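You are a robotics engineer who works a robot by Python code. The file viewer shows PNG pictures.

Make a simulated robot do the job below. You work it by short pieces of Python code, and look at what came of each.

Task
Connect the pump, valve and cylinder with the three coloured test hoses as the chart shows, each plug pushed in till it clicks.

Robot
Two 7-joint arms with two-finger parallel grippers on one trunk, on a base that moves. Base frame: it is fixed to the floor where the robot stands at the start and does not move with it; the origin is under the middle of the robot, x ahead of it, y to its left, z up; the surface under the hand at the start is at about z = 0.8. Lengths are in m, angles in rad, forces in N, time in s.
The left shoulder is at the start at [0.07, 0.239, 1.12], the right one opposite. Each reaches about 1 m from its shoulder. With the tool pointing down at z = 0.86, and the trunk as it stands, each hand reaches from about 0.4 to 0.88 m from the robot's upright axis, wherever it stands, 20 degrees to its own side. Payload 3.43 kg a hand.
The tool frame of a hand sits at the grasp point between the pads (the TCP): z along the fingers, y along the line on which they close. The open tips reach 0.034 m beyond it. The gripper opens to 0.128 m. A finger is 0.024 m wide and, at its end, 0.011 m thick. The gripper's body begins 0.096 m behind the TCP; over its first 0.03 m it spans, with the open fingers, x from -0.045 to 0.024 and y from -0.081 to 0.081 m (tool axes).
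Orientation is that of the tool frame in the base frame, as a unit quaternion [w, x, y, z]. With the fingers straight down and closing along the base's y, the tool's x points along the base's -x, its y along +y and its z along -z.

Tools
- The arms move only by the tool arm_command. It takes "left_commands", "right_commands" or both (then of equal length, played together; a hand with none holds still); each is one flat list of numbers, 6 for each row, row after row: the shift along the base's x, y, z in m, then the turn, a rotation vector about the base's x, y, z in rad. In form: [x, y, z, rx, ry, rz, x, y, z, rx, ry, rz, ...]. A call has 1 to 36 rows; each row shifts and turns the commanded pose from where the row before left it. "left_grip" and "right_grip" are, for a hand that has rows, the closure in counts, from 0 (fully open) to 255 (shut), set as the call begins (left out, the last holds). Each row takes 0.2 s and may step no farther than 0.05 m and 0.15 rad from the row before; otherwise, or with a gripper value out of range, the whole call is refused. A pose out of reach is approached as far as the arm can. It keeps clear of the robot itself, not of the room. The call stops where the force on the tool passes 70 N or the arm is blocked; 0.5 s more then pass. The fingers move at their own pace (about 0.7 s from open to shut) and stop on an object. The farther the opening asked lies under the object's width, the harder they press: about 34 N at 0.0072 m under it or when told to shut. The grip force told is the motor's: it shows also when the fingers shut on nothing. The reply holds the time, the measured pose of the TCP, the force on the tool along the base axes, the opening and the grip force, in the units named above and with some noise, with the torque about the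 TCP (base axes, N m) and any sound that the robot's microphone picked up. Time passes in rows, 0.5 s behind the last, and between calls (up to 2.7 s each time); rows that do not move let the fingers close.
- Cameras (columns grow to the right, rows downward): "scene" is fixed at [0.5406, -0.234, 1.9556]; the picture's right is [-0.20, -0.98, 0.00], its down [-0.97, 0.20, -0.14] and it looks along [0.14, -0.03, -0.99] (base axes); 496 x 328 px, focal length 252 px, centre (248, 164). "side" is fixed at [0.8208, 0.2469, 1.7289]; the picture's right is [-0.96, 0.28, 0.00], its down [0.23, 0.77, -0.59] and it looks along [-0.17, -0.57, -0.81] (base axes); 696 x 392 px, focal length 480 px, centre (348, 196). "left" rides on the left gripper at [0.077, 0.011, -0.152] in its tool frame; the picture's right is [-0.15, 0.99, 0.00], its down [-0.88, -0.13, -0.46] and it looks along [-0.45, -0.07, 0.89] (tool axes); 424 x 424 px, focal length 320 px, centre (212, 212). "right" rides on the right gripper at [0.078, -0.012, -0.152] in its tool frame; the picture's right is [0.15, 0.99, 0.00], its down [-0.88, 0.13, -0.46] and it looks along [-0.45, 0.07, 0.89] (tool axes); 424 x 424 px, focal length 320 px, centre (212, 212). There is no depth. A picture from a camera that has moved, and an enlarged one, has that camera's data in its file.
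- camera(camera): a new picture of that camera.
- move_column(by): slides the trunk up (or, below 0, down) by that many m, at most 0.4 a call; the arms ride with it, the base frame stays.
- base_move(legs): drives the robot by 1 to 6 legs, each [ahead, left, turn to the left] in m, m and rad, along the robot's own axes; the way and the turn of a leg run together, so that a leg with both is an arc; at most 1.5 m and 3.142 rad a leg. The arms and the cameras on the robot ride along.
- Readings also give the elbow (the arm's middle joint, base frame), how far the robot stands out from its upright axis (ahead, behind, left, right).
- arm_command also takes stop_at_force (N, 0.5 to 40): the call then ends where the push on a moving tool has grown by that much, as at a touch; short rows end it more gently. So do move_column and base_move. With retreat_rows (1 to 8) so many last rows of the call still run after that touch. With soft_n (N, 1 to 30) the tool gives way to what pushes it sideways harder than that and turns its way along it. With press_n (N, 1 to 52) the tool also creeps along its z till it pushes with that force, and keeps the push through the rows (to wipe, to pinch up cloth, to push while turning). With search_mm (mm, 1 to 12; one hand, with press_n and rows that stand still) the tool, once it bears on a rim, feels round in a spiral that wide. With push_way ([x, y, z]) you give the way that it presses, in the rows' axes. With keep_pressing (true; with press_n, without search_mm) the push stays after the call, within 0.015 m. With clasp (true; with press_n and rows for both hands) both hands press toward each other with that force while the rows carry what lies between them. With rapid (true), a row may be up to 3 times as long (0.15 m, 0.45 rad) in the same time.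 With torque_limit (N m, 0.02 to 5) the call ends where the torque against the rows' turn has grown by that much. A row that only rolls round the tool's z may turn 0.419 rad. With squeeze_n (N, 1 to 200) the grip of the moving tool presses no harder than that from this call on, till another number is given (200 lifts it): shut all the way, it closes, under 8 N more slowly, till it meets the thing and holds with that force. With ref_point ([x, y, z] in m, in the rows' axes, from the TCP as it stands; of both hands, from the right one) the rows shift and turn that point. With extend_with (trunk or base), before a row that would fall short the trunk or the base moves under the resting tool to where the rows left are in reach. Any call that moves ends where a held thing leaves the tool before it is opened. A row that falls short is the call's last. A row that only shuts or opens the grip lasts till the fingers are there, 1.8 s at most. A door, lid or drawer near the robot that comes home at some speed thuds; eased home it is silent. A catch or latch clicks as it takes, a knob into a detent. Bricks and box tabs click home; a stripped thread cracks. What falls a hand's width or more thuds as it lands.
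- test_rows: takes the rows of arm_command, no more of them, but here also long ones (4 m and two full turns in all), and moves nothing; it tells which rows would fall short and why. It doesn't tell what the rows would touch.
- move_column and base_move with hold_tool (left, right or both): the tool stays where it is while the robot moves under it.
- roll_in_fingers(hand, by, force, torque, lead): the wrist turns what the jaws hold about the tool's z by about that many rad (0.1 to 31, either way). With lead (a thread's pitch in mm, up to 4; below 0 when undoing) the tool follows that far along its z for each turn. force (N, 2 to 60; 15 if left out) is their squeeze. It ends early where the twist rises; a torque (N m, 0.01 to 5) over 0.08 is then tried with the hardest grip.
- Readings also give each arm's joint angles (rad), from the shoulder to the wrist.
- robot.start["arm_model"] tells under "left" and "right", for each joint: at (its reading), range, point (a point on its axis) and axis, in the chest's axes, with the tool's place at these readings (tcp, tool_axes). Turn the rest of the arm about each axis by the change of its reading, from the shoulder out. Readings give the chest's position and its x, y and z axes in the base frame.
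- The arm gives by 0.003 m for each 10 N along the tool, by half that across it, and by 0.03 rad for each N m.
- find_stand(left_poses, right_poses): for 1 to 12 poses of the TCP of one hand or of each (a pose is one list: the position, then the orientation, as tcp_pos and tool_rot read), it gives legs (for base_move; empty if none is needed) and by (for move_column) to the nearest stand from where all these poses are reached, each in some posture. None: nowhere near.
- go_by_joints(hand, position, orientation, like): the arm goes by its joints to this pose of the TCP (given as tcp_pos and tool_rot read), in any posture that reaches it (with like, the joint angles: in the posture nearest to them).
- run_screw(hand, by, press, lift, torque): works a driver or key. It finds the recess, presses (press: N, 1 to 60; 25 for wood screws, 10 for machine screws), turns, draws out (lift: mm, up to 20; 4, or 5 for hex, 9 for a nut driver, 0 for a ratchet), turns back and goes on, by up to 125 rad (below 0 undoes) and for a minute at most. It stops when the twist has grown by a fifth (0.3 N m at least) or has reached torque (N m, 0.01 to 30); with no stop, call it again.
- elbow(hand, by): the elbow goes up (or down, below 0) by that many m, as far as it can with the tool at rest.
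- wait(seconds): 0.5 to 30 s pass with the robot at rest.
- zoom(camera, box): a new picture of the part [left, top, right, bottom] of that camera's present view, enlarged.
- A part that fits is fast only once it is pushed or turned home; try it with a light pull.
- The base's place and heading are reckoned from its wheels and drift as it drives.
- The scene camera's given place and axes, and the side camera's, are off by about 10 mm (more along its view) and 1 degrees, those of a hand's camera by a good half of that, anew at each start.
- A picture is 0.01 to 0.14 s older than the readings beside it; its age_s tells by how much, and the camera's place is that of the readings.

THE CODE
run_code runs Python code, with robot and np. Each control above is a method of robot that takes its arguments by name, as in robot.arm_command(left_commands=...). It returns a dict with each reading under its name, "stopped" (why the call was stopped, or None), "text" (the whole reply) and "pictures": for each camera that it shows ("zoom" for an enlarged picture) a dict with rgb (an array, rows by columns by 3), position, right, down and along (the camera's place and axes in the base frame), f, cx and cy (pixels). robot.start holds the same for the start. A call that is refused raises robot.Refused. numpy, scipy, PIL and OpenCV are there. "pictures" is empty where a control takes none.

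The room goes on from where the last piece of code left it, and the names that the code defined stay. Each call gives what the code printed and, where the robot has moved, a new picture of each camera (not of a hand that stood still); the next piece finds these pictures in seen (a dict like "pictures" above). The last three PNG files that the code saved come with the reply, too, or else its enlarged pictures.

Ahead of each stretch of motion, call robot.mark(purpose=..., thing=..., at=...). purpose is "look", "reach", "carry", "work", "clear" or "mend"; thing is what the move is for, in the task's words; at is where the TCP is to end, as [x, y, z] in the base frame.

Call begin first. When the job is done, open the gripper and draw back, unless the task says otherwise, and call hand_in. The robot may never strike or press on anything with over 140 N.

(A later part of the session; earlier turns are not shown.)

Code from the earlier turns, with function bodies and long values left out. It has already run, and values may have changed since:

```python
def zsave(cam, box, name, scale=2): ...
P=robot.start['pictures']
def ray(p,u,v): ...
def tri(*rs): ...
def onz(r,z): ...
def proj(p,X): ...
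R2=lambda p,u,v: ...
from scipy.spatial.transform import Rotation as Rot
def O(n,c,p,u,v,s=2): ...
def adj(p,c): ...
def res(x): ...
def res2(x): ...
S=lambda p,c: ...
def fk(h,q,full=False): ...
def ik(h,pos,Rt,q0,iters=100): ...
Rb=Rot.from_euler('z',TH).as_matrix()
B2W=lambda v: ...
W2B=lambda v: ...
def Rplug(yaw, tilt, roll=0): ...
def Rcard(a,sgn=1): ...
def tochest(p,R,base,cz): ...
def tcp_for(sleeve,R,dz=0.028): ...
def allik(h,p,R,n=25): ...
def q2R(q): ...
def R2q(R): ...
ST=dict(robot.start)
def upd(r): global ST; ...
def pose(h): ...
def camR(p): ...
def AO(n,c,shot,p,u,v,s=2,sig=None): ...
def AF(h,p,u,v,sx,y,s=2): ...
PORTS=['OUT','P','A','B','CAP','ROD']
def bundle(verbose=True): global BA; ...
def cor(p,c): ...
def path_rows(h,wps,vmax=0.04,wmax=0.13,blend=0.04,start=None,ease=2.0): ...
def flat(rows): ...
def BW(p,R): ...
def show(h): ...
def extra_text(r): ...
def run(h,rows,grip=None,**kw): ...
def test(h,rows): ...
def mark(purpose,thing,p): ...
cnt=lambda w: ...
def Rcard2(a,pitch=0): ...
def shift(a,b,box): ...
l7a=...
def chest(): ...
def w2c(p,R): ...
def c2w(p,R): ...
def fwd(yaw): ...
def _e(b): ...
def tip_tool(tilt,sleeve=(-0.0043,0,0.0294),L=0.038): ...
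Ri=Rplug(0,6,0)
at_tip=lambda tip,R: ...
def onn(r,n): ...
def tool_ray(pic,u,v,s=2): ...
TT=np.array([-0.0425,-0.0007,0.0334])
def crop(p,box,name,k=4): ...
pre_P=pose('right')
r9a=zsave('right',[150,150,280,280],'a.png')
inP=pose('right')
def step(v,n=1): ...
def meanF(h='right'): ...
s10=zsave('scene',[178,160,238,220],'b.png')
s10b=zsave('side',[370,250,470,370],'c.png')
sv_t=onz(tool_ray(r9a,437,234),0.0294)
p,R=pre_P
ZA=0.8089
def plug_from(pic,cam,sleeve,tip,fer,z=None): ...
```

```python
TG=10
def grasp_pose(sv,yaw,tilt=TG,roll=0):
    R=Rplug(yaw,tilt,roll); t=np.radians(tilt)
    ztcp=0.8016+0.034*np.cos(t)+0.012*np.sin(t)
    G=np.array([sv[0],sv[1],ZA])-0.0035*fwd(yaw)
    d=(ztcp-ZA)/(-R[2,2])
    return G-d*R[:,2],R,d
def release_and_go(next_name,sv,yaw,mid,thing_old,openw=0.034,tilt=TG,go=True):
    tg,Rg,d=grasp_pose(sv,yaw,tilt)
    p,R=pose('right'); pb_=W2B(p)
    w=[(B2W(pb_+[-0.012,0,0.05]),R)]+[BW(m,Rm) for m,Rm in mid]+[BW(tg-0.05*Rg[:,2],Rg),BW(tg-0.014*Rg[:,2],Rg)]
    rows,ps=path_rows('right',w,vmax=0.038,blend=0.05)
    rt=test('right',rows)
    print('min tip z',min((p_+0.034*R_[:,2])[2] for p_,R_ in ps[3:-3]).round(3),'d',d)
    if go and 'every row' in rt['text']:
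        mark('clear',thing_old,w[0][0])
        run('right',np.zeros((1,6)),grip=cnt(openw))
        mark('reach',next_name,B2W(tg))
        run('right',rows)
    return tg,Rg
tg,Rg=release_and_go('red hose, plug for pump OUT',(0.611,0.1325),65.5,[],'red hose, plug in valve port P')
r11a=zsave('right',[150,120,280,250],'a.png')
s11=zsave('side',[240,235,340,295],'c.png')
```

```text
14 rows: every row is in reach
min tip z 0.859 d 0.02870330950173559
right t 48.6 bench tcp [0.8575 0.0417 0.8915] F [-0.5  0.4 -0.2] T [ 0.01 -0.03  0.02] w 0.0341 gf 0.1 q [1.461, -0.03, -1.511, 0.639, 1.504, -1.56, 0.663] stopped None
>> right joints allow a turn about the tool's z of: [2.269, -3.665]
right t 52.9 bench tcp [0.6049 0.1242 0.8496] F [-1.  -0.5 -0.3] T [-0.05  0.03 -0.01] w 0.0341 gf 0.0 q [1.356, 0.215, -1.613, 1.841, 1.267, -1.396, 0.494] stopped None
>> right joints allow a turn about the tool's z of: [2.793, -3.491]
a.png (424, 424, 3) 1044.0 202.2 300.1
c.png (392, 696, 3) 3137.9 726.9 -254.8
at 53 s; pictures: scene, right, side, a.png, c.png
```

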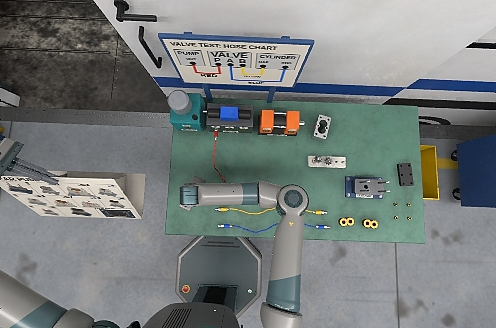

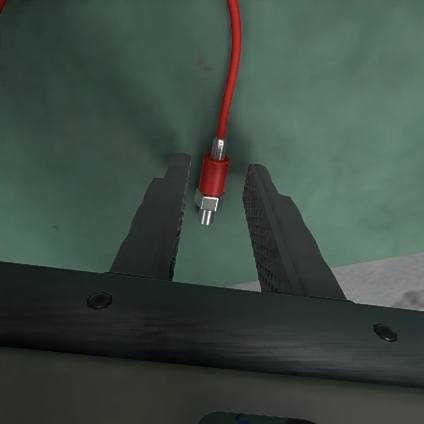

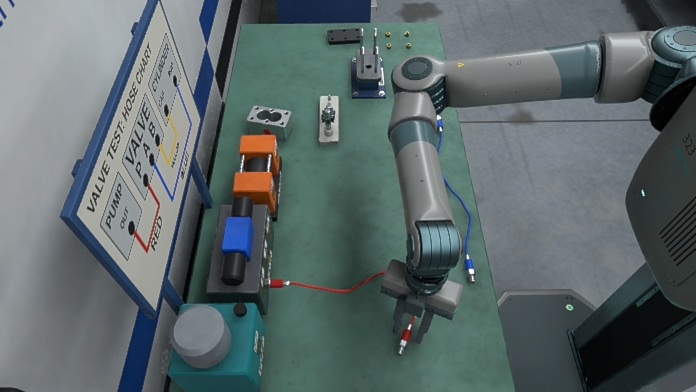

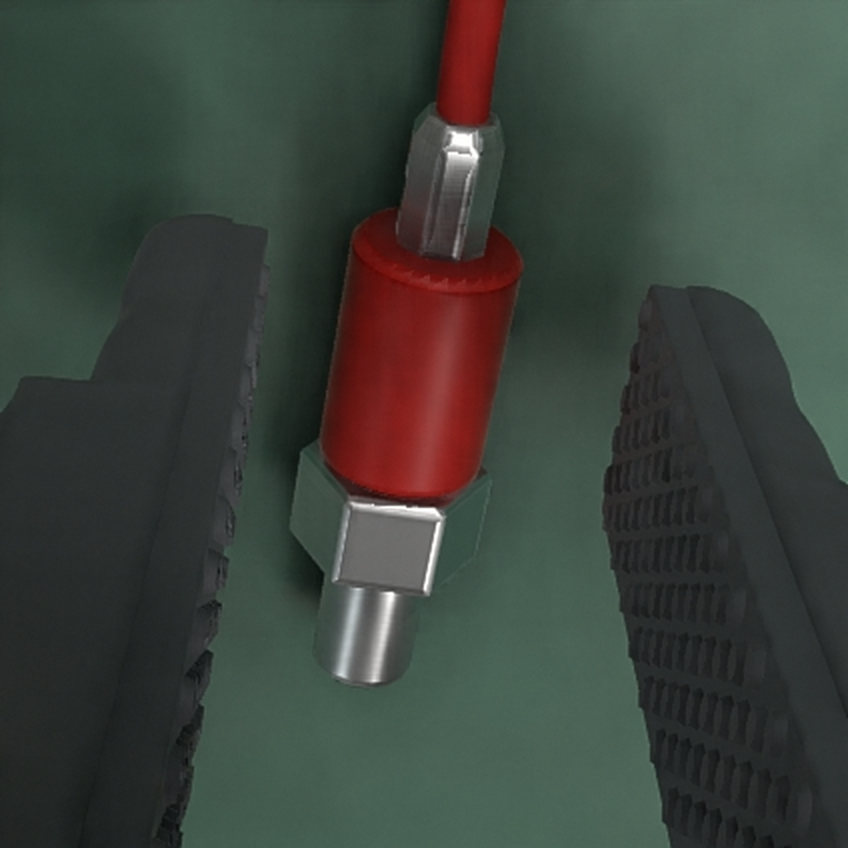

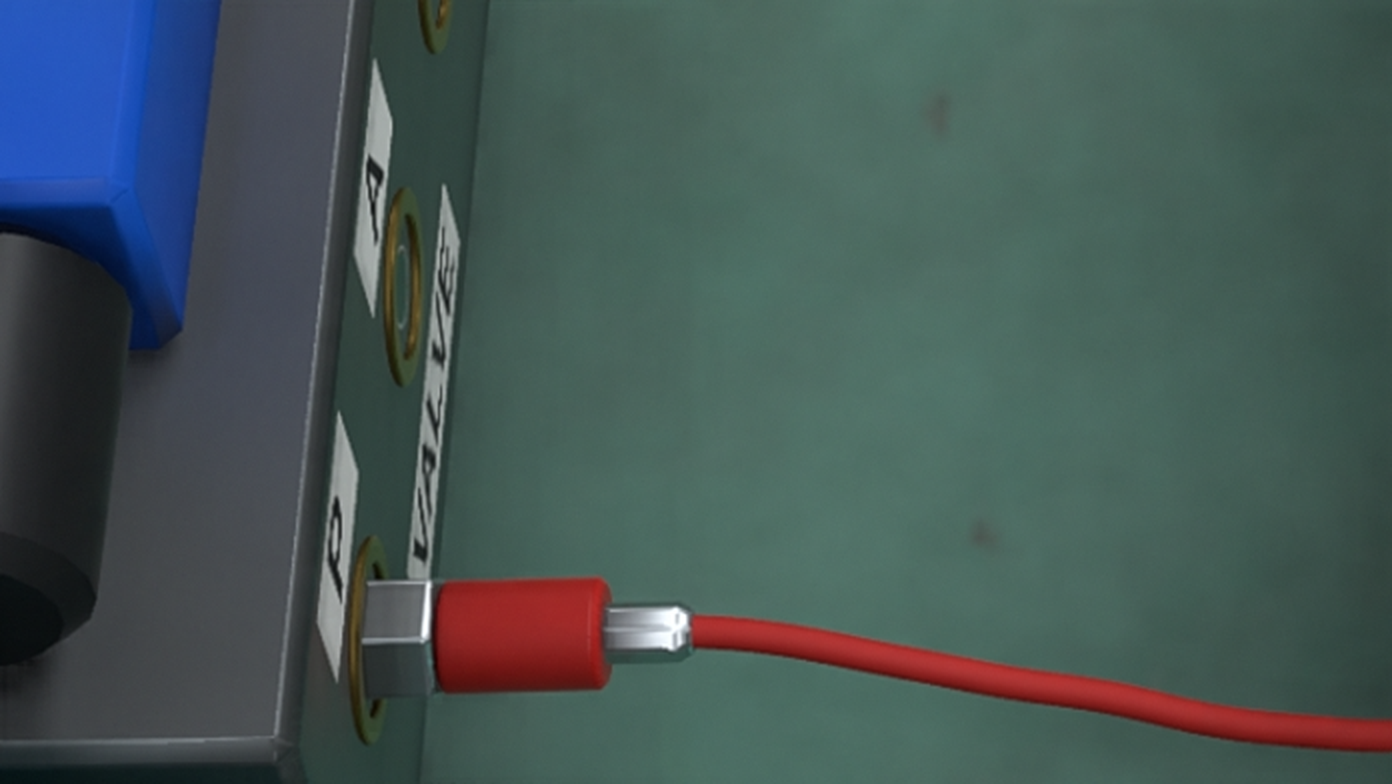

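```python
def descend_close(pic,sleeve,tip,fer,tilt=TG):
    sv,yaw,L1,L2=plug_from(pic,'right',sleeve,tip,fer); print(sv,yaw,L1,L2)
    tg,Rg,d=grasp_pose(sv,yaw,tilt)
    p,R=pose('right'); print('move',(tg-W2B(p)).round(4),'turn',np.degrees(Rot.from_matrix(Rb@Rg@R.T).as_rotvec()).round(1))
    rows,ps=path_rows('right',[BW(tg,Rg)],vmax=0.008,ease=2)
    run('right',rows)
    run('right',np.zeros((1,6)),grip=255)
    return sv,yaw
sv,yaw=descend_close(r11a,(420,352),(364,655),(462,113))
r12a=zsave('right',[150,120,280,250],'a.png')
p,R=pose('right'); print('sleeve in tool',(R.T@(B2W(sv)-p)).round(4))
```

```text
[0.6088 0.1311 0.8089] 65.5 0.0381 0.0251
move [ 0.0004 -0.0008 -0.0124] turn [ 0.3 -0.6 -0.3]
right t 54.3 bench tcp [0.6052 0.123  0.8387] F [ 0.4 -0.5  0.3] T [-0.01 -0.    0.01] w 0.0341 gf 0.0 q [1.335, 0.222, -1.625, 1.84, 1.236, -1.377, 0.49] stopped None
>> right joints allow a turn about the tool's z of: [2.793, -3.491]
right t 55.1 bench tcp [0.6053 0.1229 0.8385] F [0.1 0.1 0.4] T [-0.01 -0.   -0.02] w 0.0154 gf 33.6 q [1.333, 0.225, -1.623, 1.845, 1.227, -1.374, 0.501] stopped None
>> right joints allow a turn about the tool's z of: [2.793, -3.491]
a.png (424, 424, 3) 1044.0 202.2 300.1
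sleeve in tool [-0.0035  0.0003  0.0307]
at 55 s; pictures: scene, right, side, a.png
```

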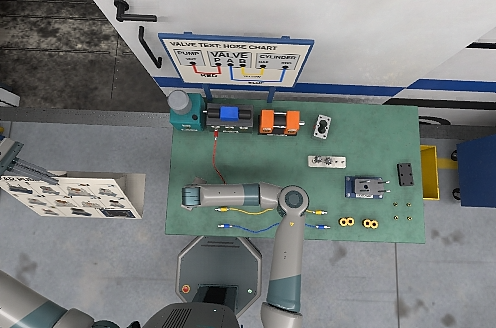

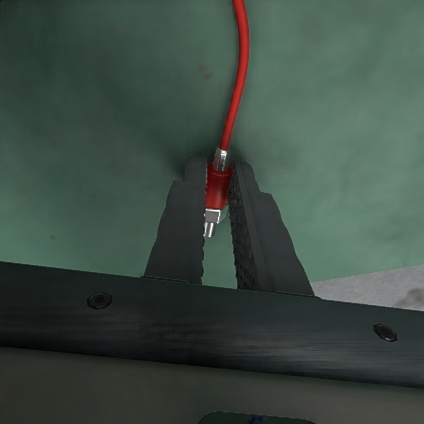

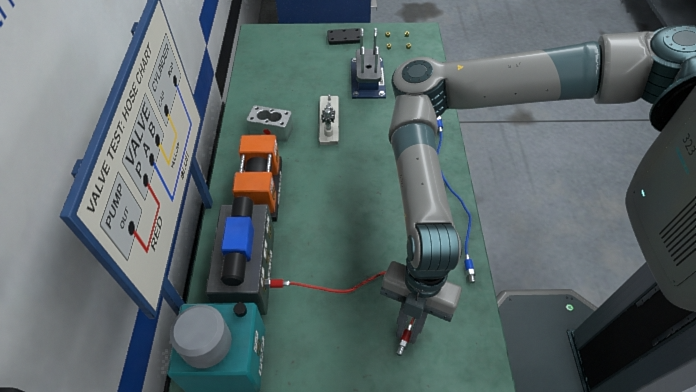

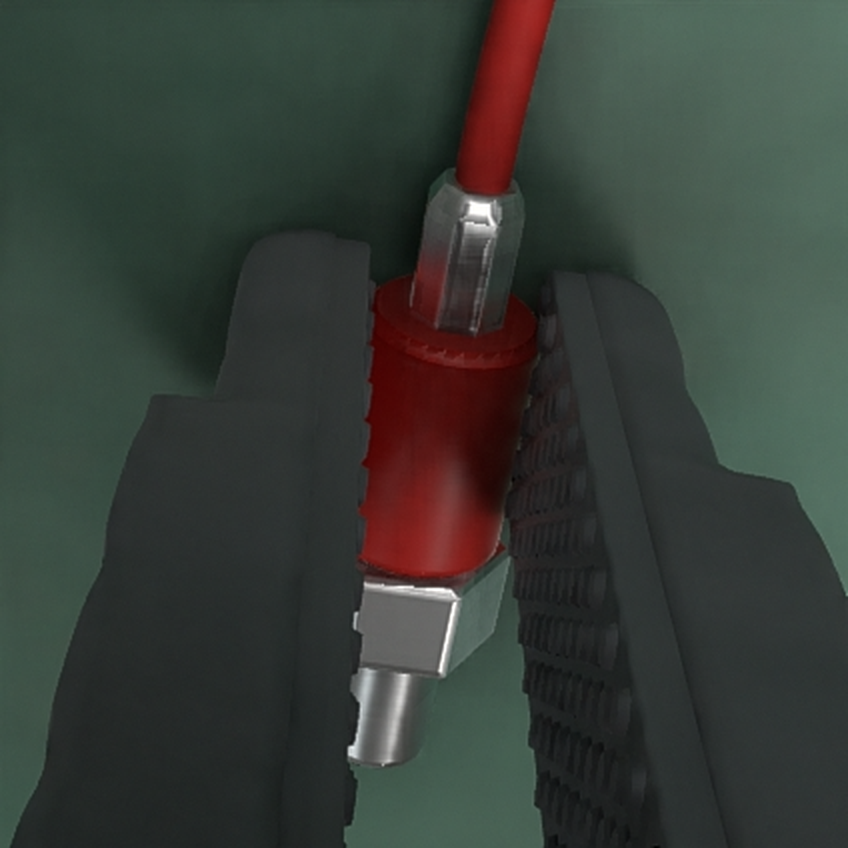

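```python
def carry_to(port_u,port_z,sleeve_t,tilt,roll,mid,thing,gap=0.004,lift=0.045,go=True):
    global TT,Ri
    TT=tip_tool(tilt,sleeve_t,0.039); Ri=Rplug(0,tilt,roll)
    tgt=np.array([0.884-gap,port_u,port_z])-Ri@TT
    p,R=pose('right'); pb_=W2B(p)
    w=[(B2W(pb_+[0.004,0,lift]),R)]+[BW(m,Rm) for m,Rm in mid]+[BW(tgt+[-0.05,0,0.008],Ri),BW(tgt,Ri)]
    rows,ps=path_rows('right',w,vmax=0.033,blend=0.05,ease=3)
    rt=test('right',rows)
    test('right',np.vstack([rows,step([0.03,0,0])]))
    if go and 'every row' in rt['text']:
        mark('carry',thing,B2W(tgt)); run('right',rows)
        p,R=pose('right'); print('tip',W2B(p+R@TT).round(4),'rot err',np.degrees(Rot.from_matrix(Rb@Ri@R.T).as_rotvec()).round(2))
    return ps
def port_views(port):
    global ha,sa
    ha=zsave('right',[170,190,255,275],'a.png')
    c=proj(cor(P['side'],'side'),BA['X'][port]); x,y=int(round(c[0])),int(round(c[1]))
    sa=robot.zoom(camera='side',box=[x-40,y-30,x+60,y+30])['pictures']['zoom']
    cc=2*proj(cor(sa,'side'),BA['X'][port]); x0,y0=int(cc[0]-60)//2*2,int(cc[1]-120)//2*2
    crop(sa,(x0,y0,x0+200,y0+240),'c.png'); sa['org']=(x0,y0); print('crop origin',x0,y0)
ps=carry_to(0.1678,0.8592,(-0.0035,0.0003,0.0307),10,15,[],'red hose, plug to pump OUT')
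port_views('OUT')
```

```text
15 rows: every row is in reach
16 rows: every row is in reach
right t 58.7 bench tcp [0.8324 0.1601 0.8872] F [ 0.4  0.6 -0.7] T [-0.04 -0.01  0.  ] w 0.0154 gf 34.4 q [1.346, 0.026, -1.379, 1.061, 1.269, -1.3, 1.026] stopped None
>> right joints allow a turn about the tool's z of: [2.094, -4.014]
tip [0.8802 0.1681 0.8588] rot err [ 0.2   0.11 -0.18]
a.png (424, 424, 3) 1596.8 209.5 109.7
crop origin 504 276
at 59 s; pictures: scene, right, side, a.png, c.png
```

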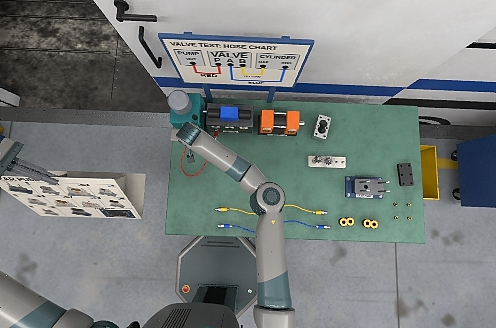

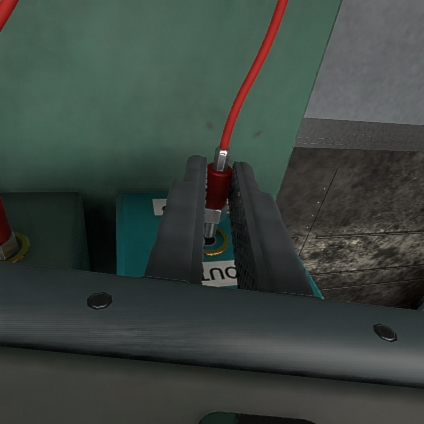

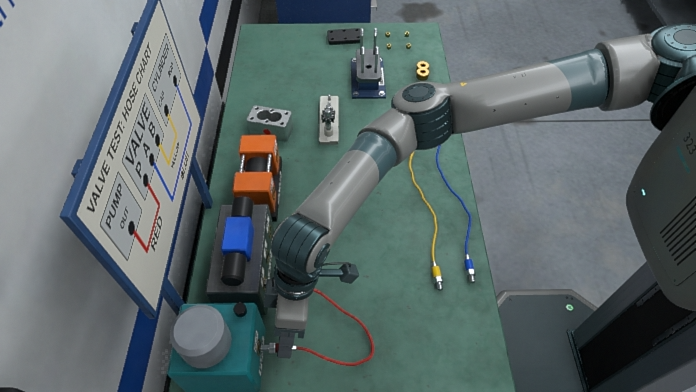

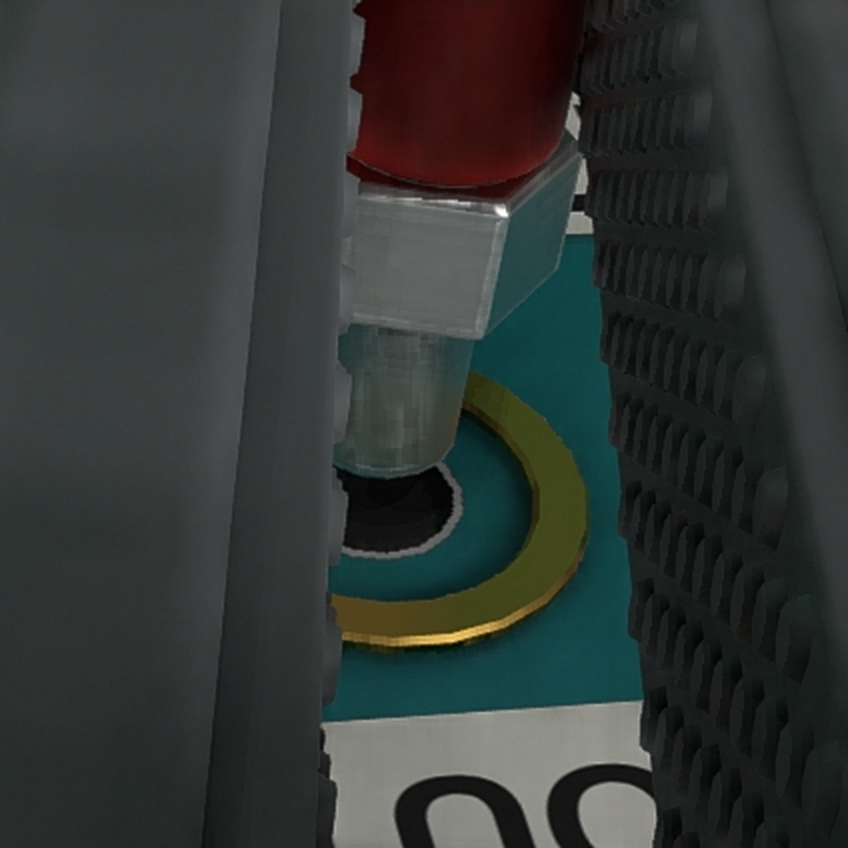

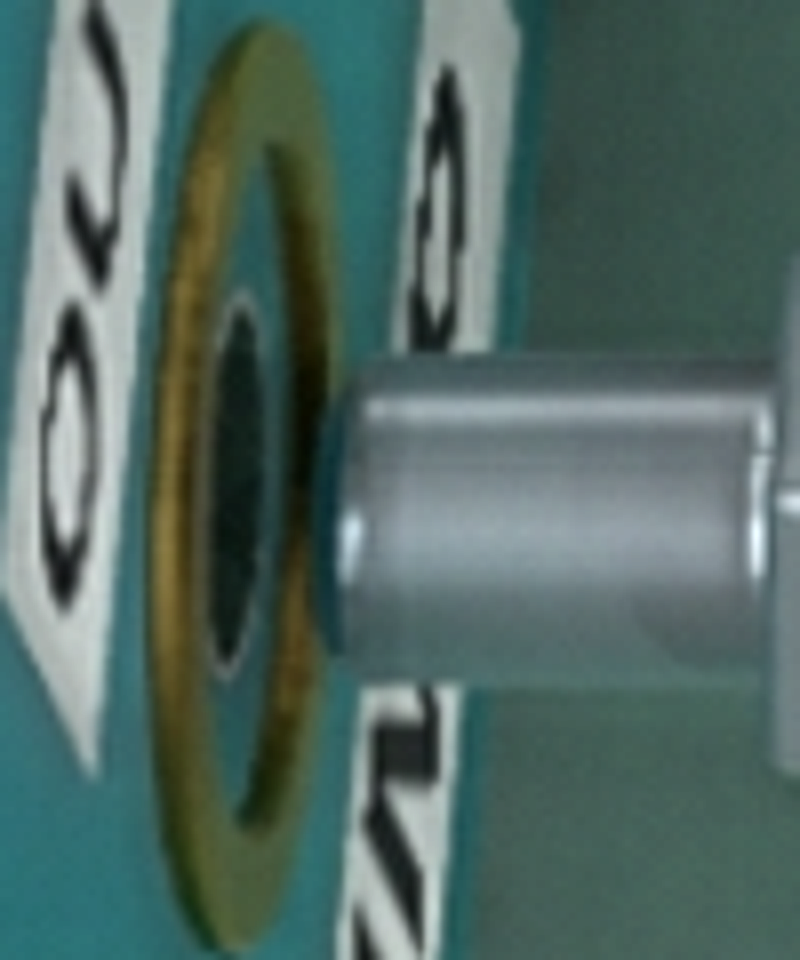

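```python
def offset(port,views):
    A=[];b=[];X0=BA['X'][port]
    for pic,cam,dpx in views:
        c=cor(pic,cam); J=np.array([2*(proj(c,X0+B2W(e)*1e-3)-proj(c,X0)) for e in np.eye(3)]).T
        s=np.linalg.norm(J,2); A.append(J/s); b.append(np.array(dpx)/s)
    A=np.vstack(A);b=np.concatenate(b); x=np.linalg.lstsq(A,b,rcond=None)[0]
    print('hole - tip (mm, bench)',x.round(2),'res',(A@x-b).round(2),'sens',np.sqrt(np.diag(np.linalg.inv(A.T@A))).round(1)); return x*1e-3
off=offset('OUT',[(ha,'right',(-7,61)),(sa,'side',(-24.5,-9.3))])
```

```text
hole - tip (mm, bench) [ 3.14 -0.55  2.68] res [ 0.09 -0.09 -0.09 -0.1 ] sens [1.1 0.7 1.6]
at 59 s; pictures: none, as the robot has not moved
```

```python
def push_in(off,thing,force=22,depth=0.028):
    rows=[step([0.0003,off[1]*0.6,off[2]*0.6]),step([0.0005,off[1]*0.4,off[2]*0.4])]
    n=int(np.ceil((off[0]+depth-0.0008)/0.0018)); rows.append(step([0.0018,0,0],n))
    p,R=pose('right'); mark('work',thing,p+B2W([off[0]+0.016,off[1],off[2]]))
    r=run('right',np.vstack(rows),stop_at_force=force)
    p2,R2_=pose('right'); print('went',(W2B(p2+R2_@TT)-W2B(p+R@TT)).round(4),'tip',W2B(p2+R2_@TT).round(4),'turned',np.degrees(Rot.from_matrix(R2_@R.T).as_rotvec()).round(1))
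    return r
r=push_in(off,'red hose, plug pushed into pump OUT till it clicks')
port_views('OUT')
```

```text
right t 63.1 bench tcp [0.8514 0.1603 0.8894] F [-6.5 -0.8 -0.2] T [-0.01  0.28  0.07] w 0.0154 gf 33.8 q [1.358, -0.024, -1.353, 0.915, 1.295, -1.311, 0.927] stopped stopped in row 19 (right hand): the force on the tool changed by as much as was asked; the commanded pose now lies on the row's line, as far along as the tool got
>> right joints allow a turn about the tool's z of: [2.094, -3.84] | heard: snap | stopped in row 19 (right hand): the force on the tool changed by as much as was asked; the commanded pose now lies on the row's line, as far along as the tool got
went [0.0184 0.0003 0.0012] tip [0.8986 0.1684 0.86  ] turned [0.1 1.1 0.1]
a.png (424, 424, 3) 1596.8 209.5 109.7
crop origin 504 276
at 63 s; pictures: scene, right, side, a.png, c.png
```

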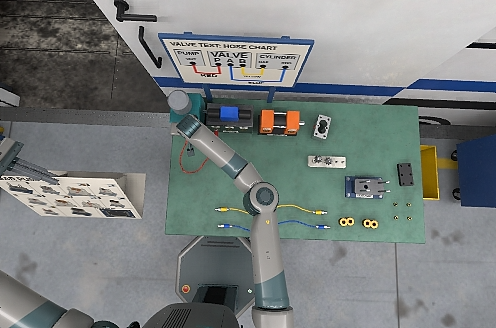

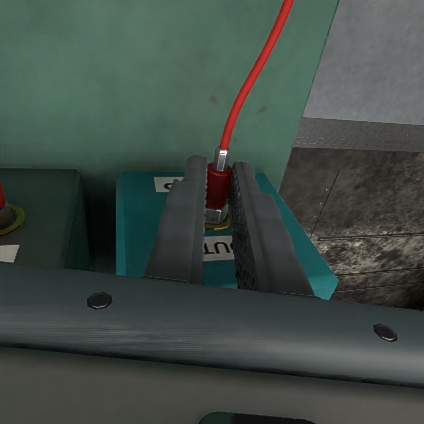

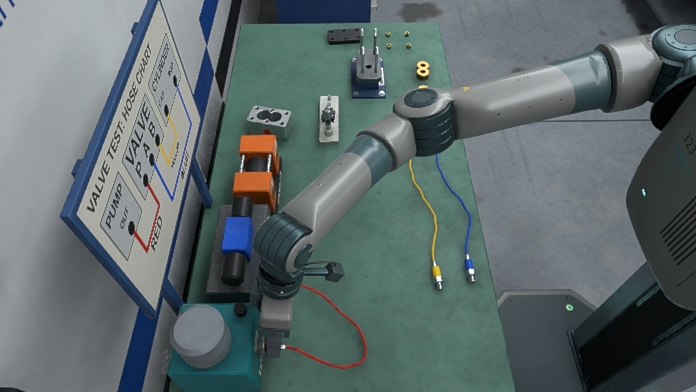

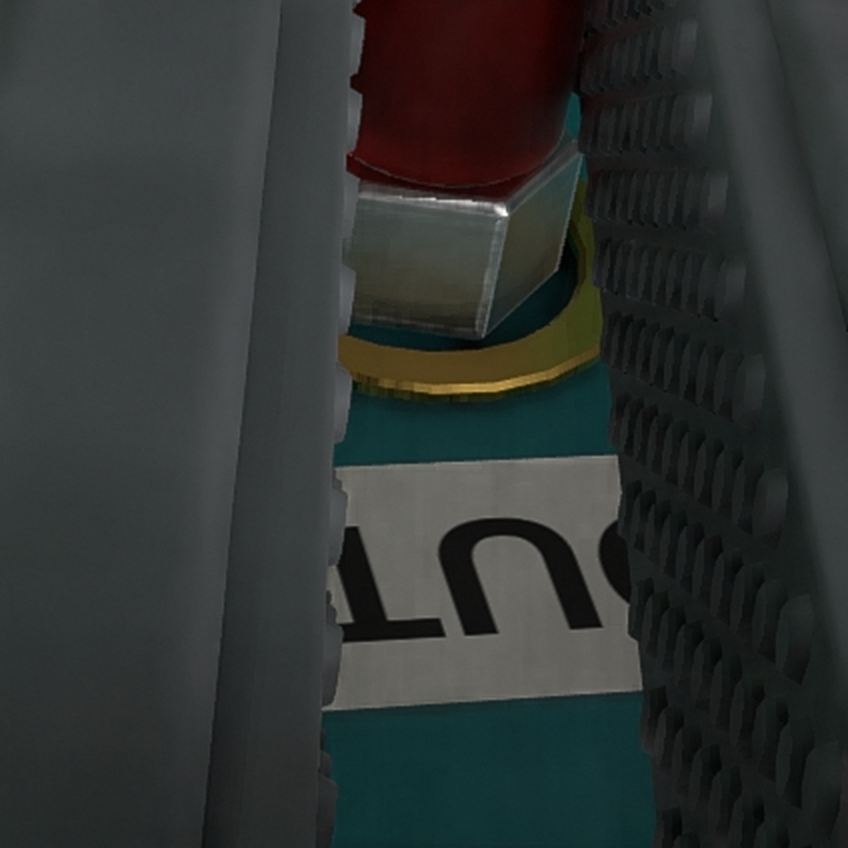

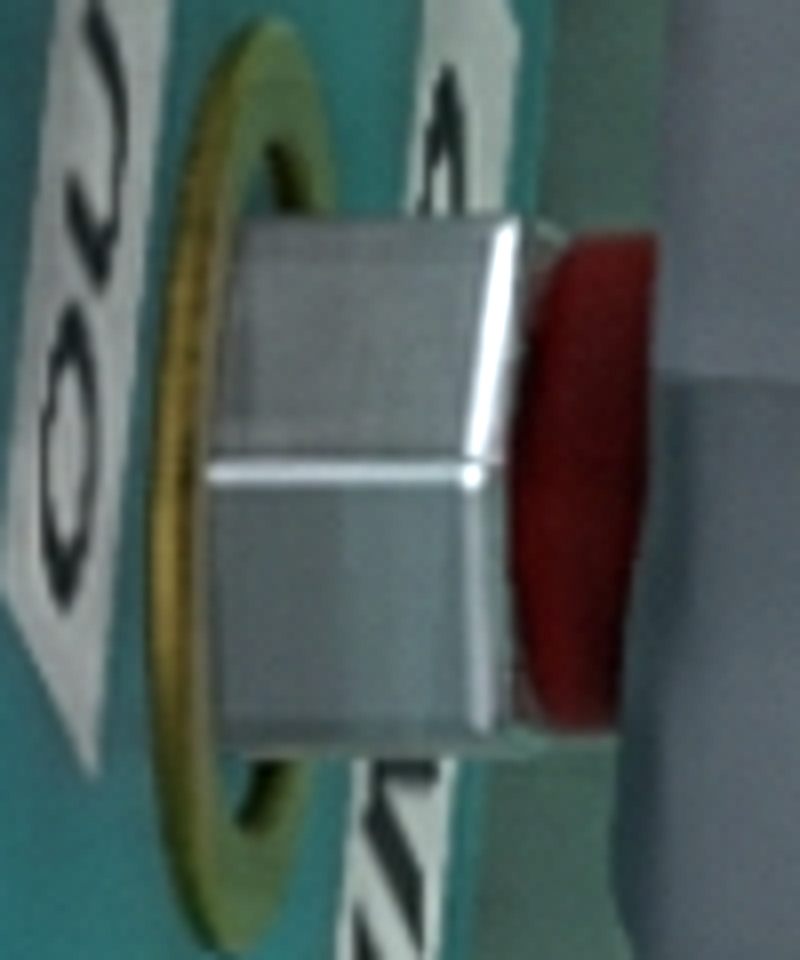

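```python
def pull_check(thing,net=4.5):
    f0=W2B(ST['right_wrist_force'])[0]; p,R=pose('right')
    mark('work',thing,p)
    r=run('right',step([-0.0009,0,0],11),stop_at_force=float(round(net-min(f0,0),1)))
    p2,R2_=pose('right'); print('tip moved',(W2B(p2+R2_@TT)-W2B(p+R@TT)).round(4))
pull_check('red hose, light pull on the plug in pump OUT')
r13=zsave('right',[170,190,255,275],'a.png')
s13=zsave('scene',[255,175,340,240],'b.png')
s13b=zsave('side',[370,100,470,190],'c.png')
lc=robot.zoom(camera='left',box=[70,0,370,300])['pictures']['zoom']; print('card',shift(l7a,lc,(45,238,75,260)),shift(l7a,lc,(172,125,192,150)))
```

```text
right t 65.3 bench tcp [0.8514 0.1592 0.8898] F [ 2.2  1.2 -0.6] T [ 0.03 -0.06  0.06] w 0.0154 gf 33.8 q [1.353, -0.009, -1.354, 0.955, 1.276, -1.299, 0.948] stopped stopped in row 9 (right hand): the force on the tool changed by as much as was asked; the commanded pose now lies on the row's line, as far along as the tool got
>> right joints allow a turn about the tool's z of: [2.094, -3.84] | stopped in row 9 (right hand): the force on the tool changed by as much as was asked; the commanded pose now lies on the row's line, as far along as the tool got
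tip moved [ 0.0006 -0.001   0.0014]
a.png (424, 424, 3) 1596.8 209.5 109.7
b.png (328, 496, 3) 1269.3 -1.8 -55.5
c.png (392, 696, 3) 2091.9 34.4 418.1
card (0, 0, 0.996) (0, 0, 0.998)
at 65 s; pictures: scene, side, a.png, b.png, c.png
```

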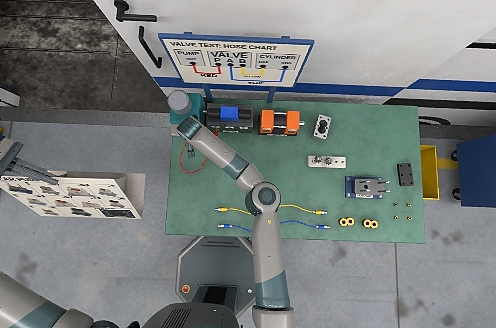

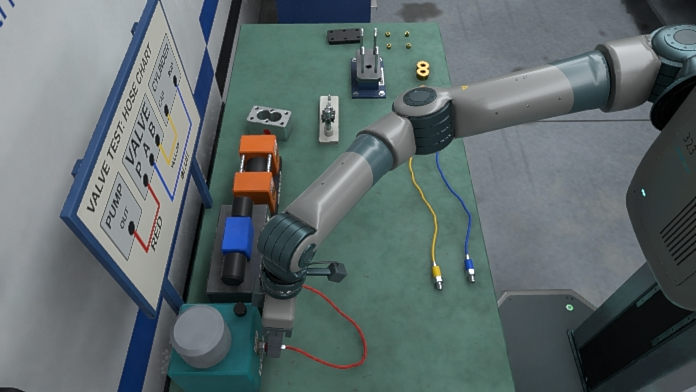

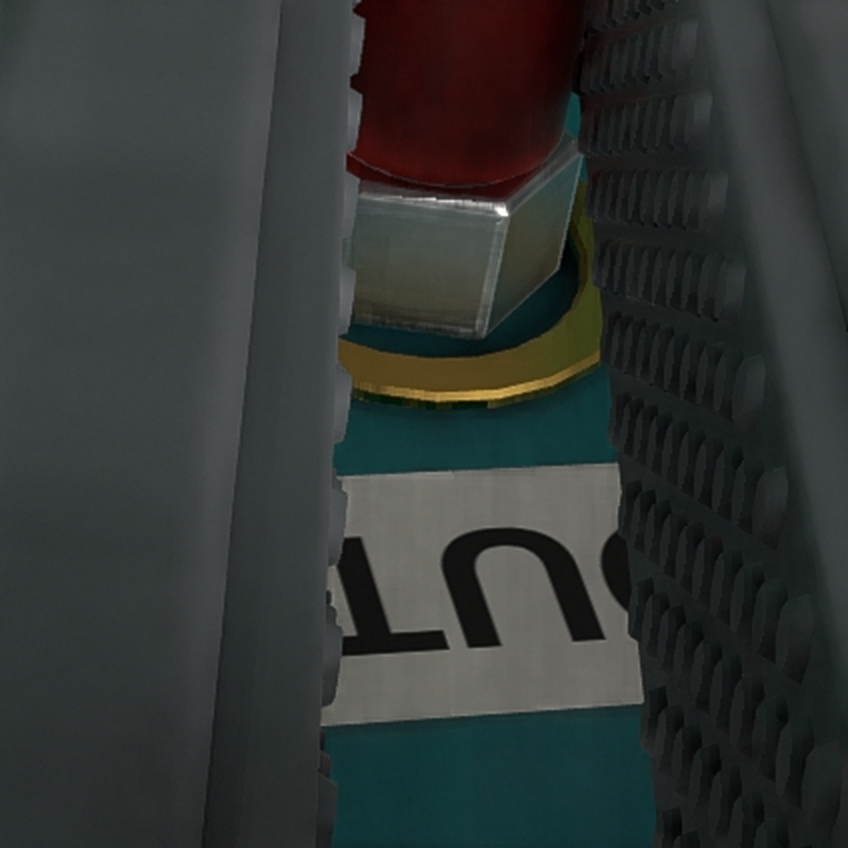

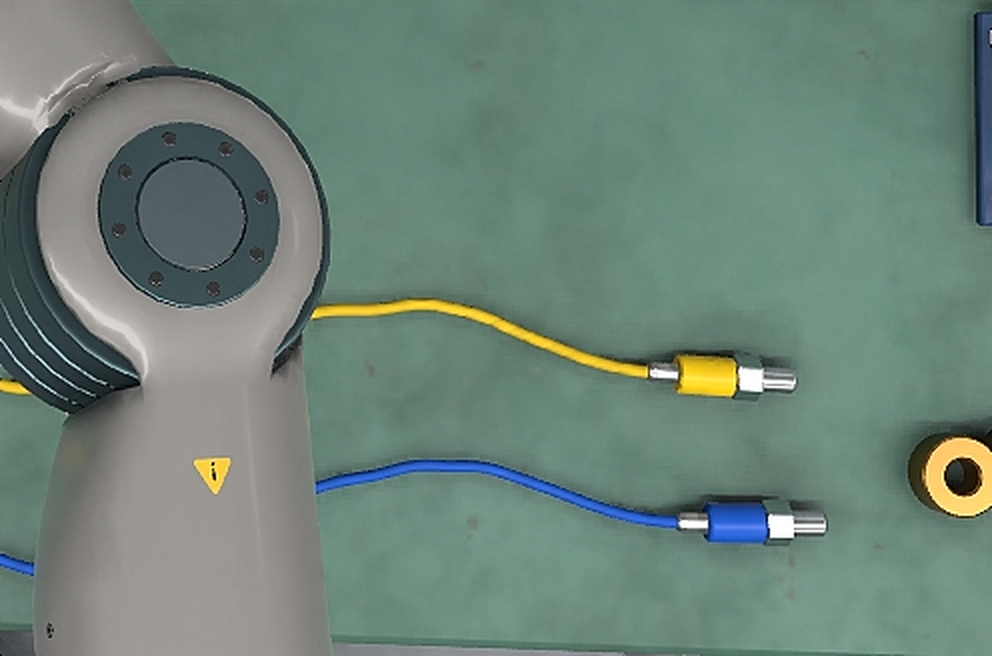

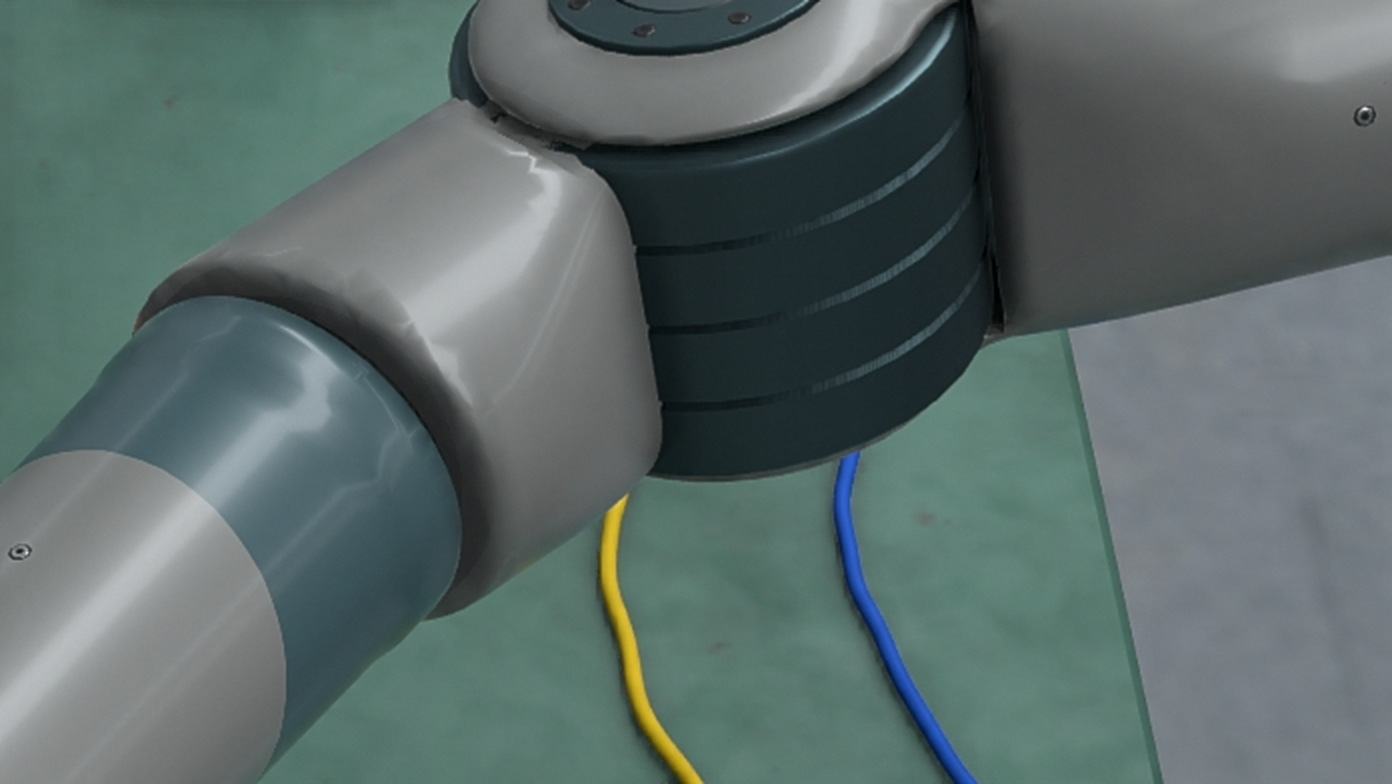

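```python
print(plug_from(s13,'scene',(707,376),(797,380),(649,371)))
def grasp_pose(sv,yaw,tilt=TG,roll=0):
    R=Rplug(yaw,tilt,roll); t=np.radians(tilt)
    ztcp=0.8007+0.034*np.cos(t)+0.012*np.sin(t)
    G=np.array([sv[0],sv[1],ZA])-0.0035*fwd(yaw)
    d=(ztcp-ZA)/(-R[2,2])
    return G-d*R[:,2],R,d
TG=8
tg,Rg=release_and_go('yellow hose, plug for cylinder CAP',(0.5375,-0.4241),-90.5,[([0.68,-0.13,0.95],Rplug(-45,9,6))],'red hose, plug in pump OUT',tilt=TG)
r14a=zsave('right',[150,120,280,250],'a.png')
s14=zsave('side',[230,215,400,385],'c.png')
```

```text
(array([ 0.5373, -0.4245,  0.8089]), -91.2, 0.0398, 0.0256)
22 rows: every row is in reach
min tip z 0.859 d 0.02740590392177609
right t 66.2 bench tcp [0.8507 0.1584 0.8896] F [-0.6 -0.3 -0.7] T [ 0.02  0.01 -0.02] w 0.0344 gf 0.0 q [1.351, -0.009, -1.354, 0.958, 1.276, -1.3, 0.949] stopped None
>> right joints allow a turn about the tool's z of: [2.094, -3.84]
right t 71.8 bench tcp [ 0.5361 -0.4159  0.8502] F [-0.1 -0.2 -0.8] T [0.   0.03 0.02] w 0.0344 gf 0.0 q [1.096, 1.335, -1.353, 2.131, 1.251, -1.515, 2.391] stopped None
>> right joints allow a turn about the tool's z of: [0.524, -5.411]
a.png (424, 424, 3) 1044.0 202.2 300.1
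c.png (392, 696, 3) 1107.5 424.1 -43.8
at 72 s; pictures: scene, right, side, a.png, c.png
```

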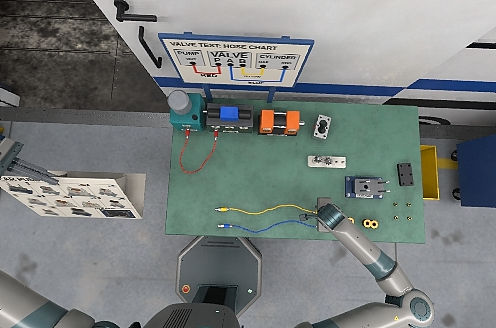

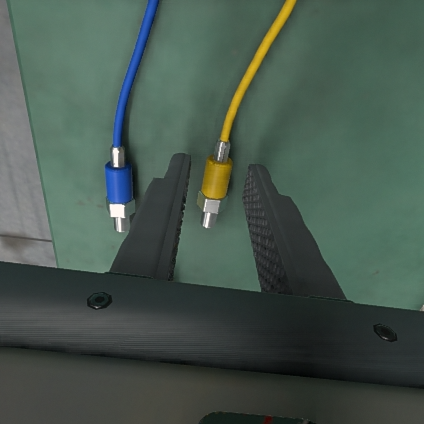

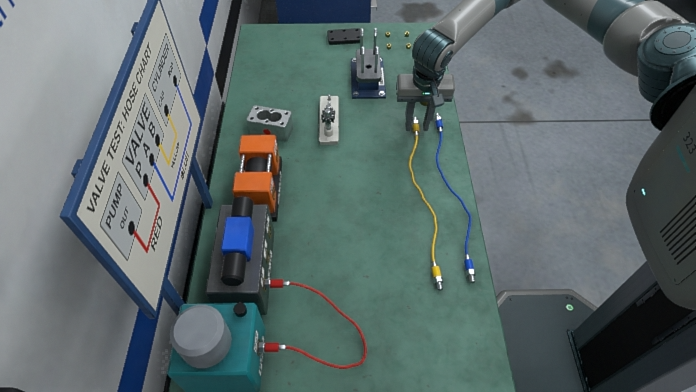

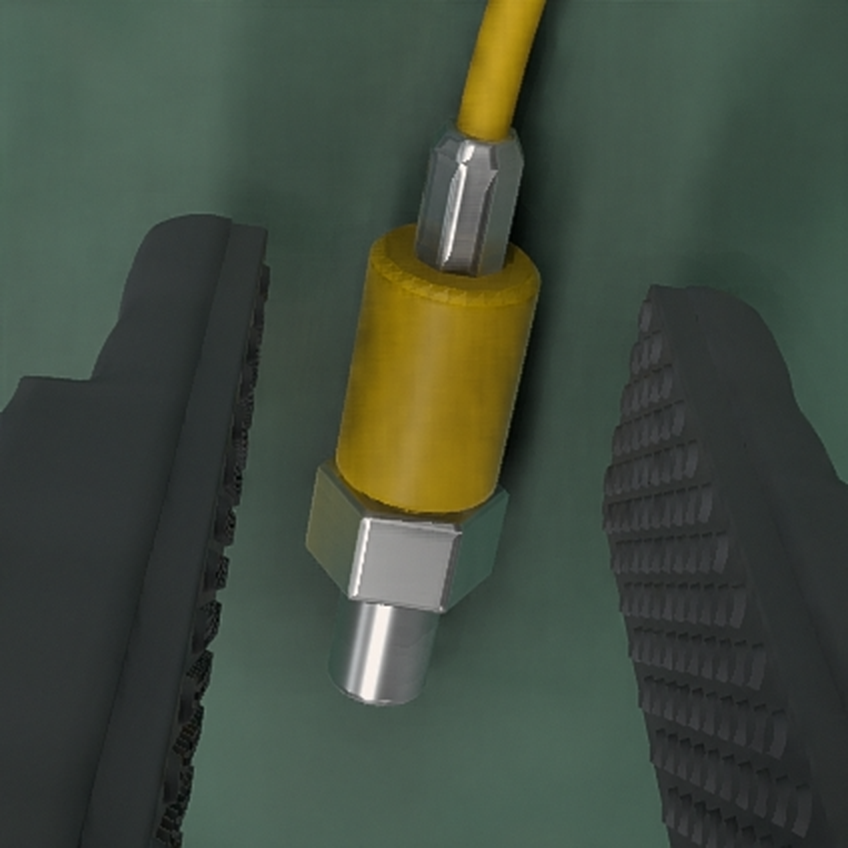

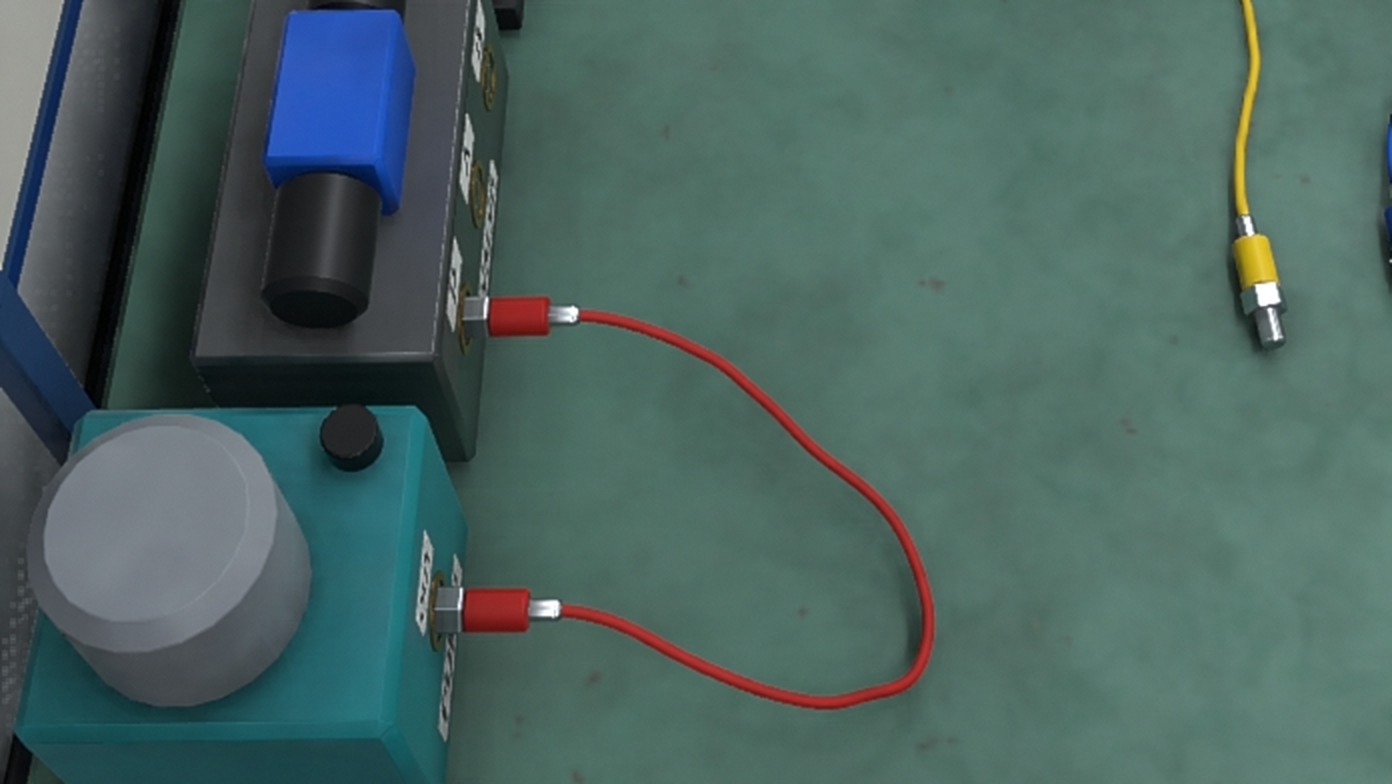

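```python
sv,yaw=descend_close(r14a,(436,368),(378,675),(484,130),tilt=TG)
r15a=zsave('right',[150,120,280,250],'a.png')
p,R=pose('right'); sv_t=R.T@(B2W(sv)-p); print('sleeve in tool',sv_t.round(4))
```

```text
[ 0.5369 -0.4231  0.8089] -91.2 0.0381 0.025
move [ 0.0009  0.0001 -0.0142] turn [-0.4  0.3 -0.7]
right t 73.0 bench tcp [ 0.5377 -0.4158  0.8366] F [0.1 0.8 0.5] T [-0.01  0.03  0.01] w 0.0344 gf 0.0 q [1.075, 1.316, -1.363, 2.112, 1.227, -1.508, 2.405] stopped None
>> right joints allow a turn about the tool's z of: [0.524, -5.411]
right t 73.6 bench tcp [ 0.5377 -0.4153  0.8366] F [-0.4  0.3 -0.2] T [-0.   -0.02 -0.01] w 0.0154 gf 33.6 q [1.075, 1.316, -1.363, 2.112, 1.229, -1.511, 2.414] stopped None
>> right joints allow a turn about the tool's z of: [0.524, -5.411]
a.png (424, 424, 3) 1044.0 202.2 300.1
sleeve in tool [-0.0037 -0.0003  0.0285]
at 74 s; pictures: scene, right, side, a.png
```

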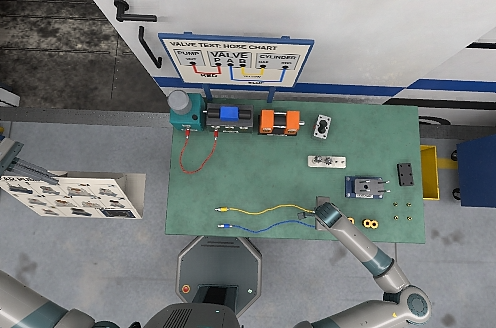

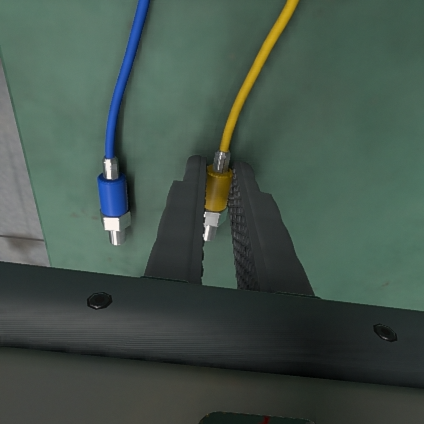

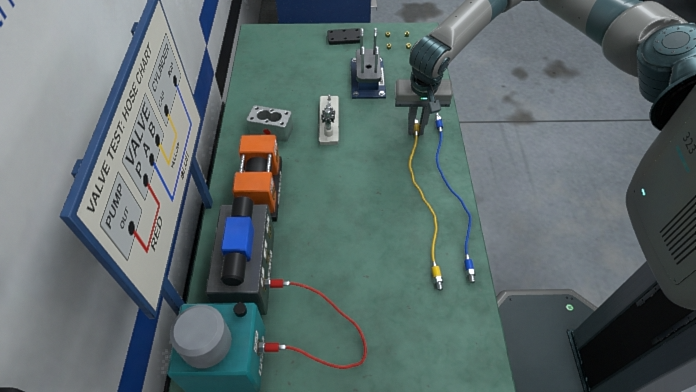

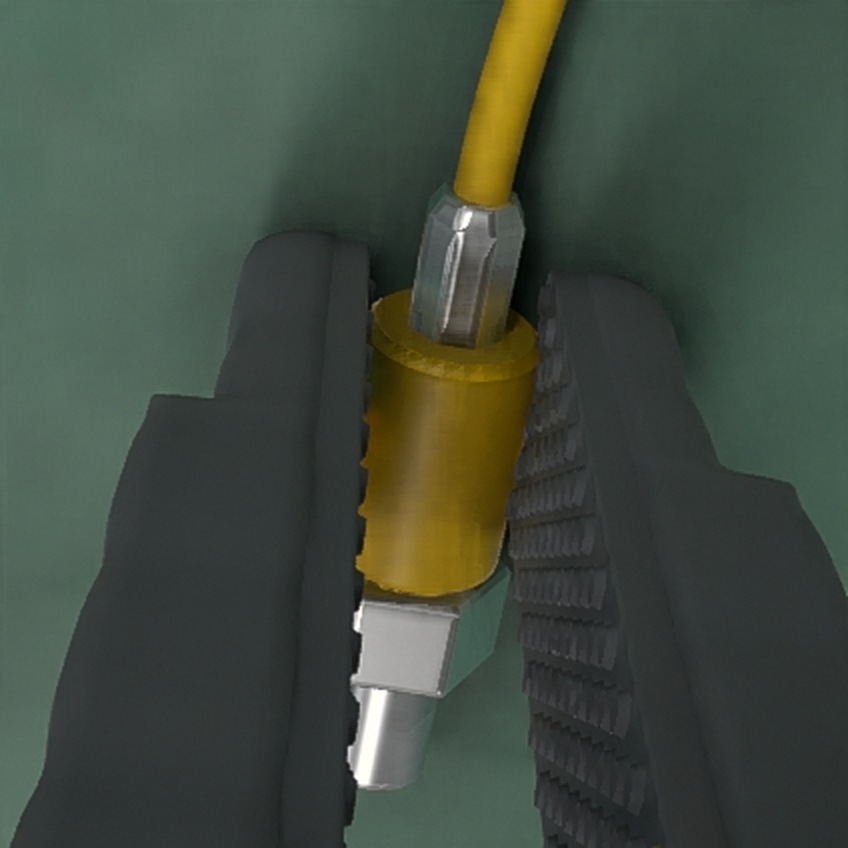

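```python
ps=carry_to(-0.178,0.8613,(-0.004,0.0002,0.0285),8,0,[([0.66,-0.28,0.91],Rplug(-48,8,0))],'yellow hose, plug to cylinder CAP',gap=0.005)
port_views('CAP')
hb=zsave('right',[0,130,424,330],'b.png')
```

```text
19 rows: every row is in reach
20 rows: every row is in reach
right t 78.6 bench tcp [ 0.8301 -0.1793  0.8877] F [-0.2 -0.1 -1.3] T [ 0.01 -0.01 -0.01] w 0.0154 gf 34.0 q [1.344, 0.565, -1.372, 1.365, 1.269, -1.501, 0.778] stopped None
>> right joints allow a turn about the tool's z of: [2.269, -3.665]
tip [ 0.8771 -0.1791  0.8601] rot err [-0.02  0.1   0.02]
a.png (424, 424, 3) 1596.8 209.5 109.7
crop origin 502 264
b.png (424, 424, 3) 320.1 212.0 212.0
at 79 s; pictures: scene, right, side, a.png, c.png, b.png
```

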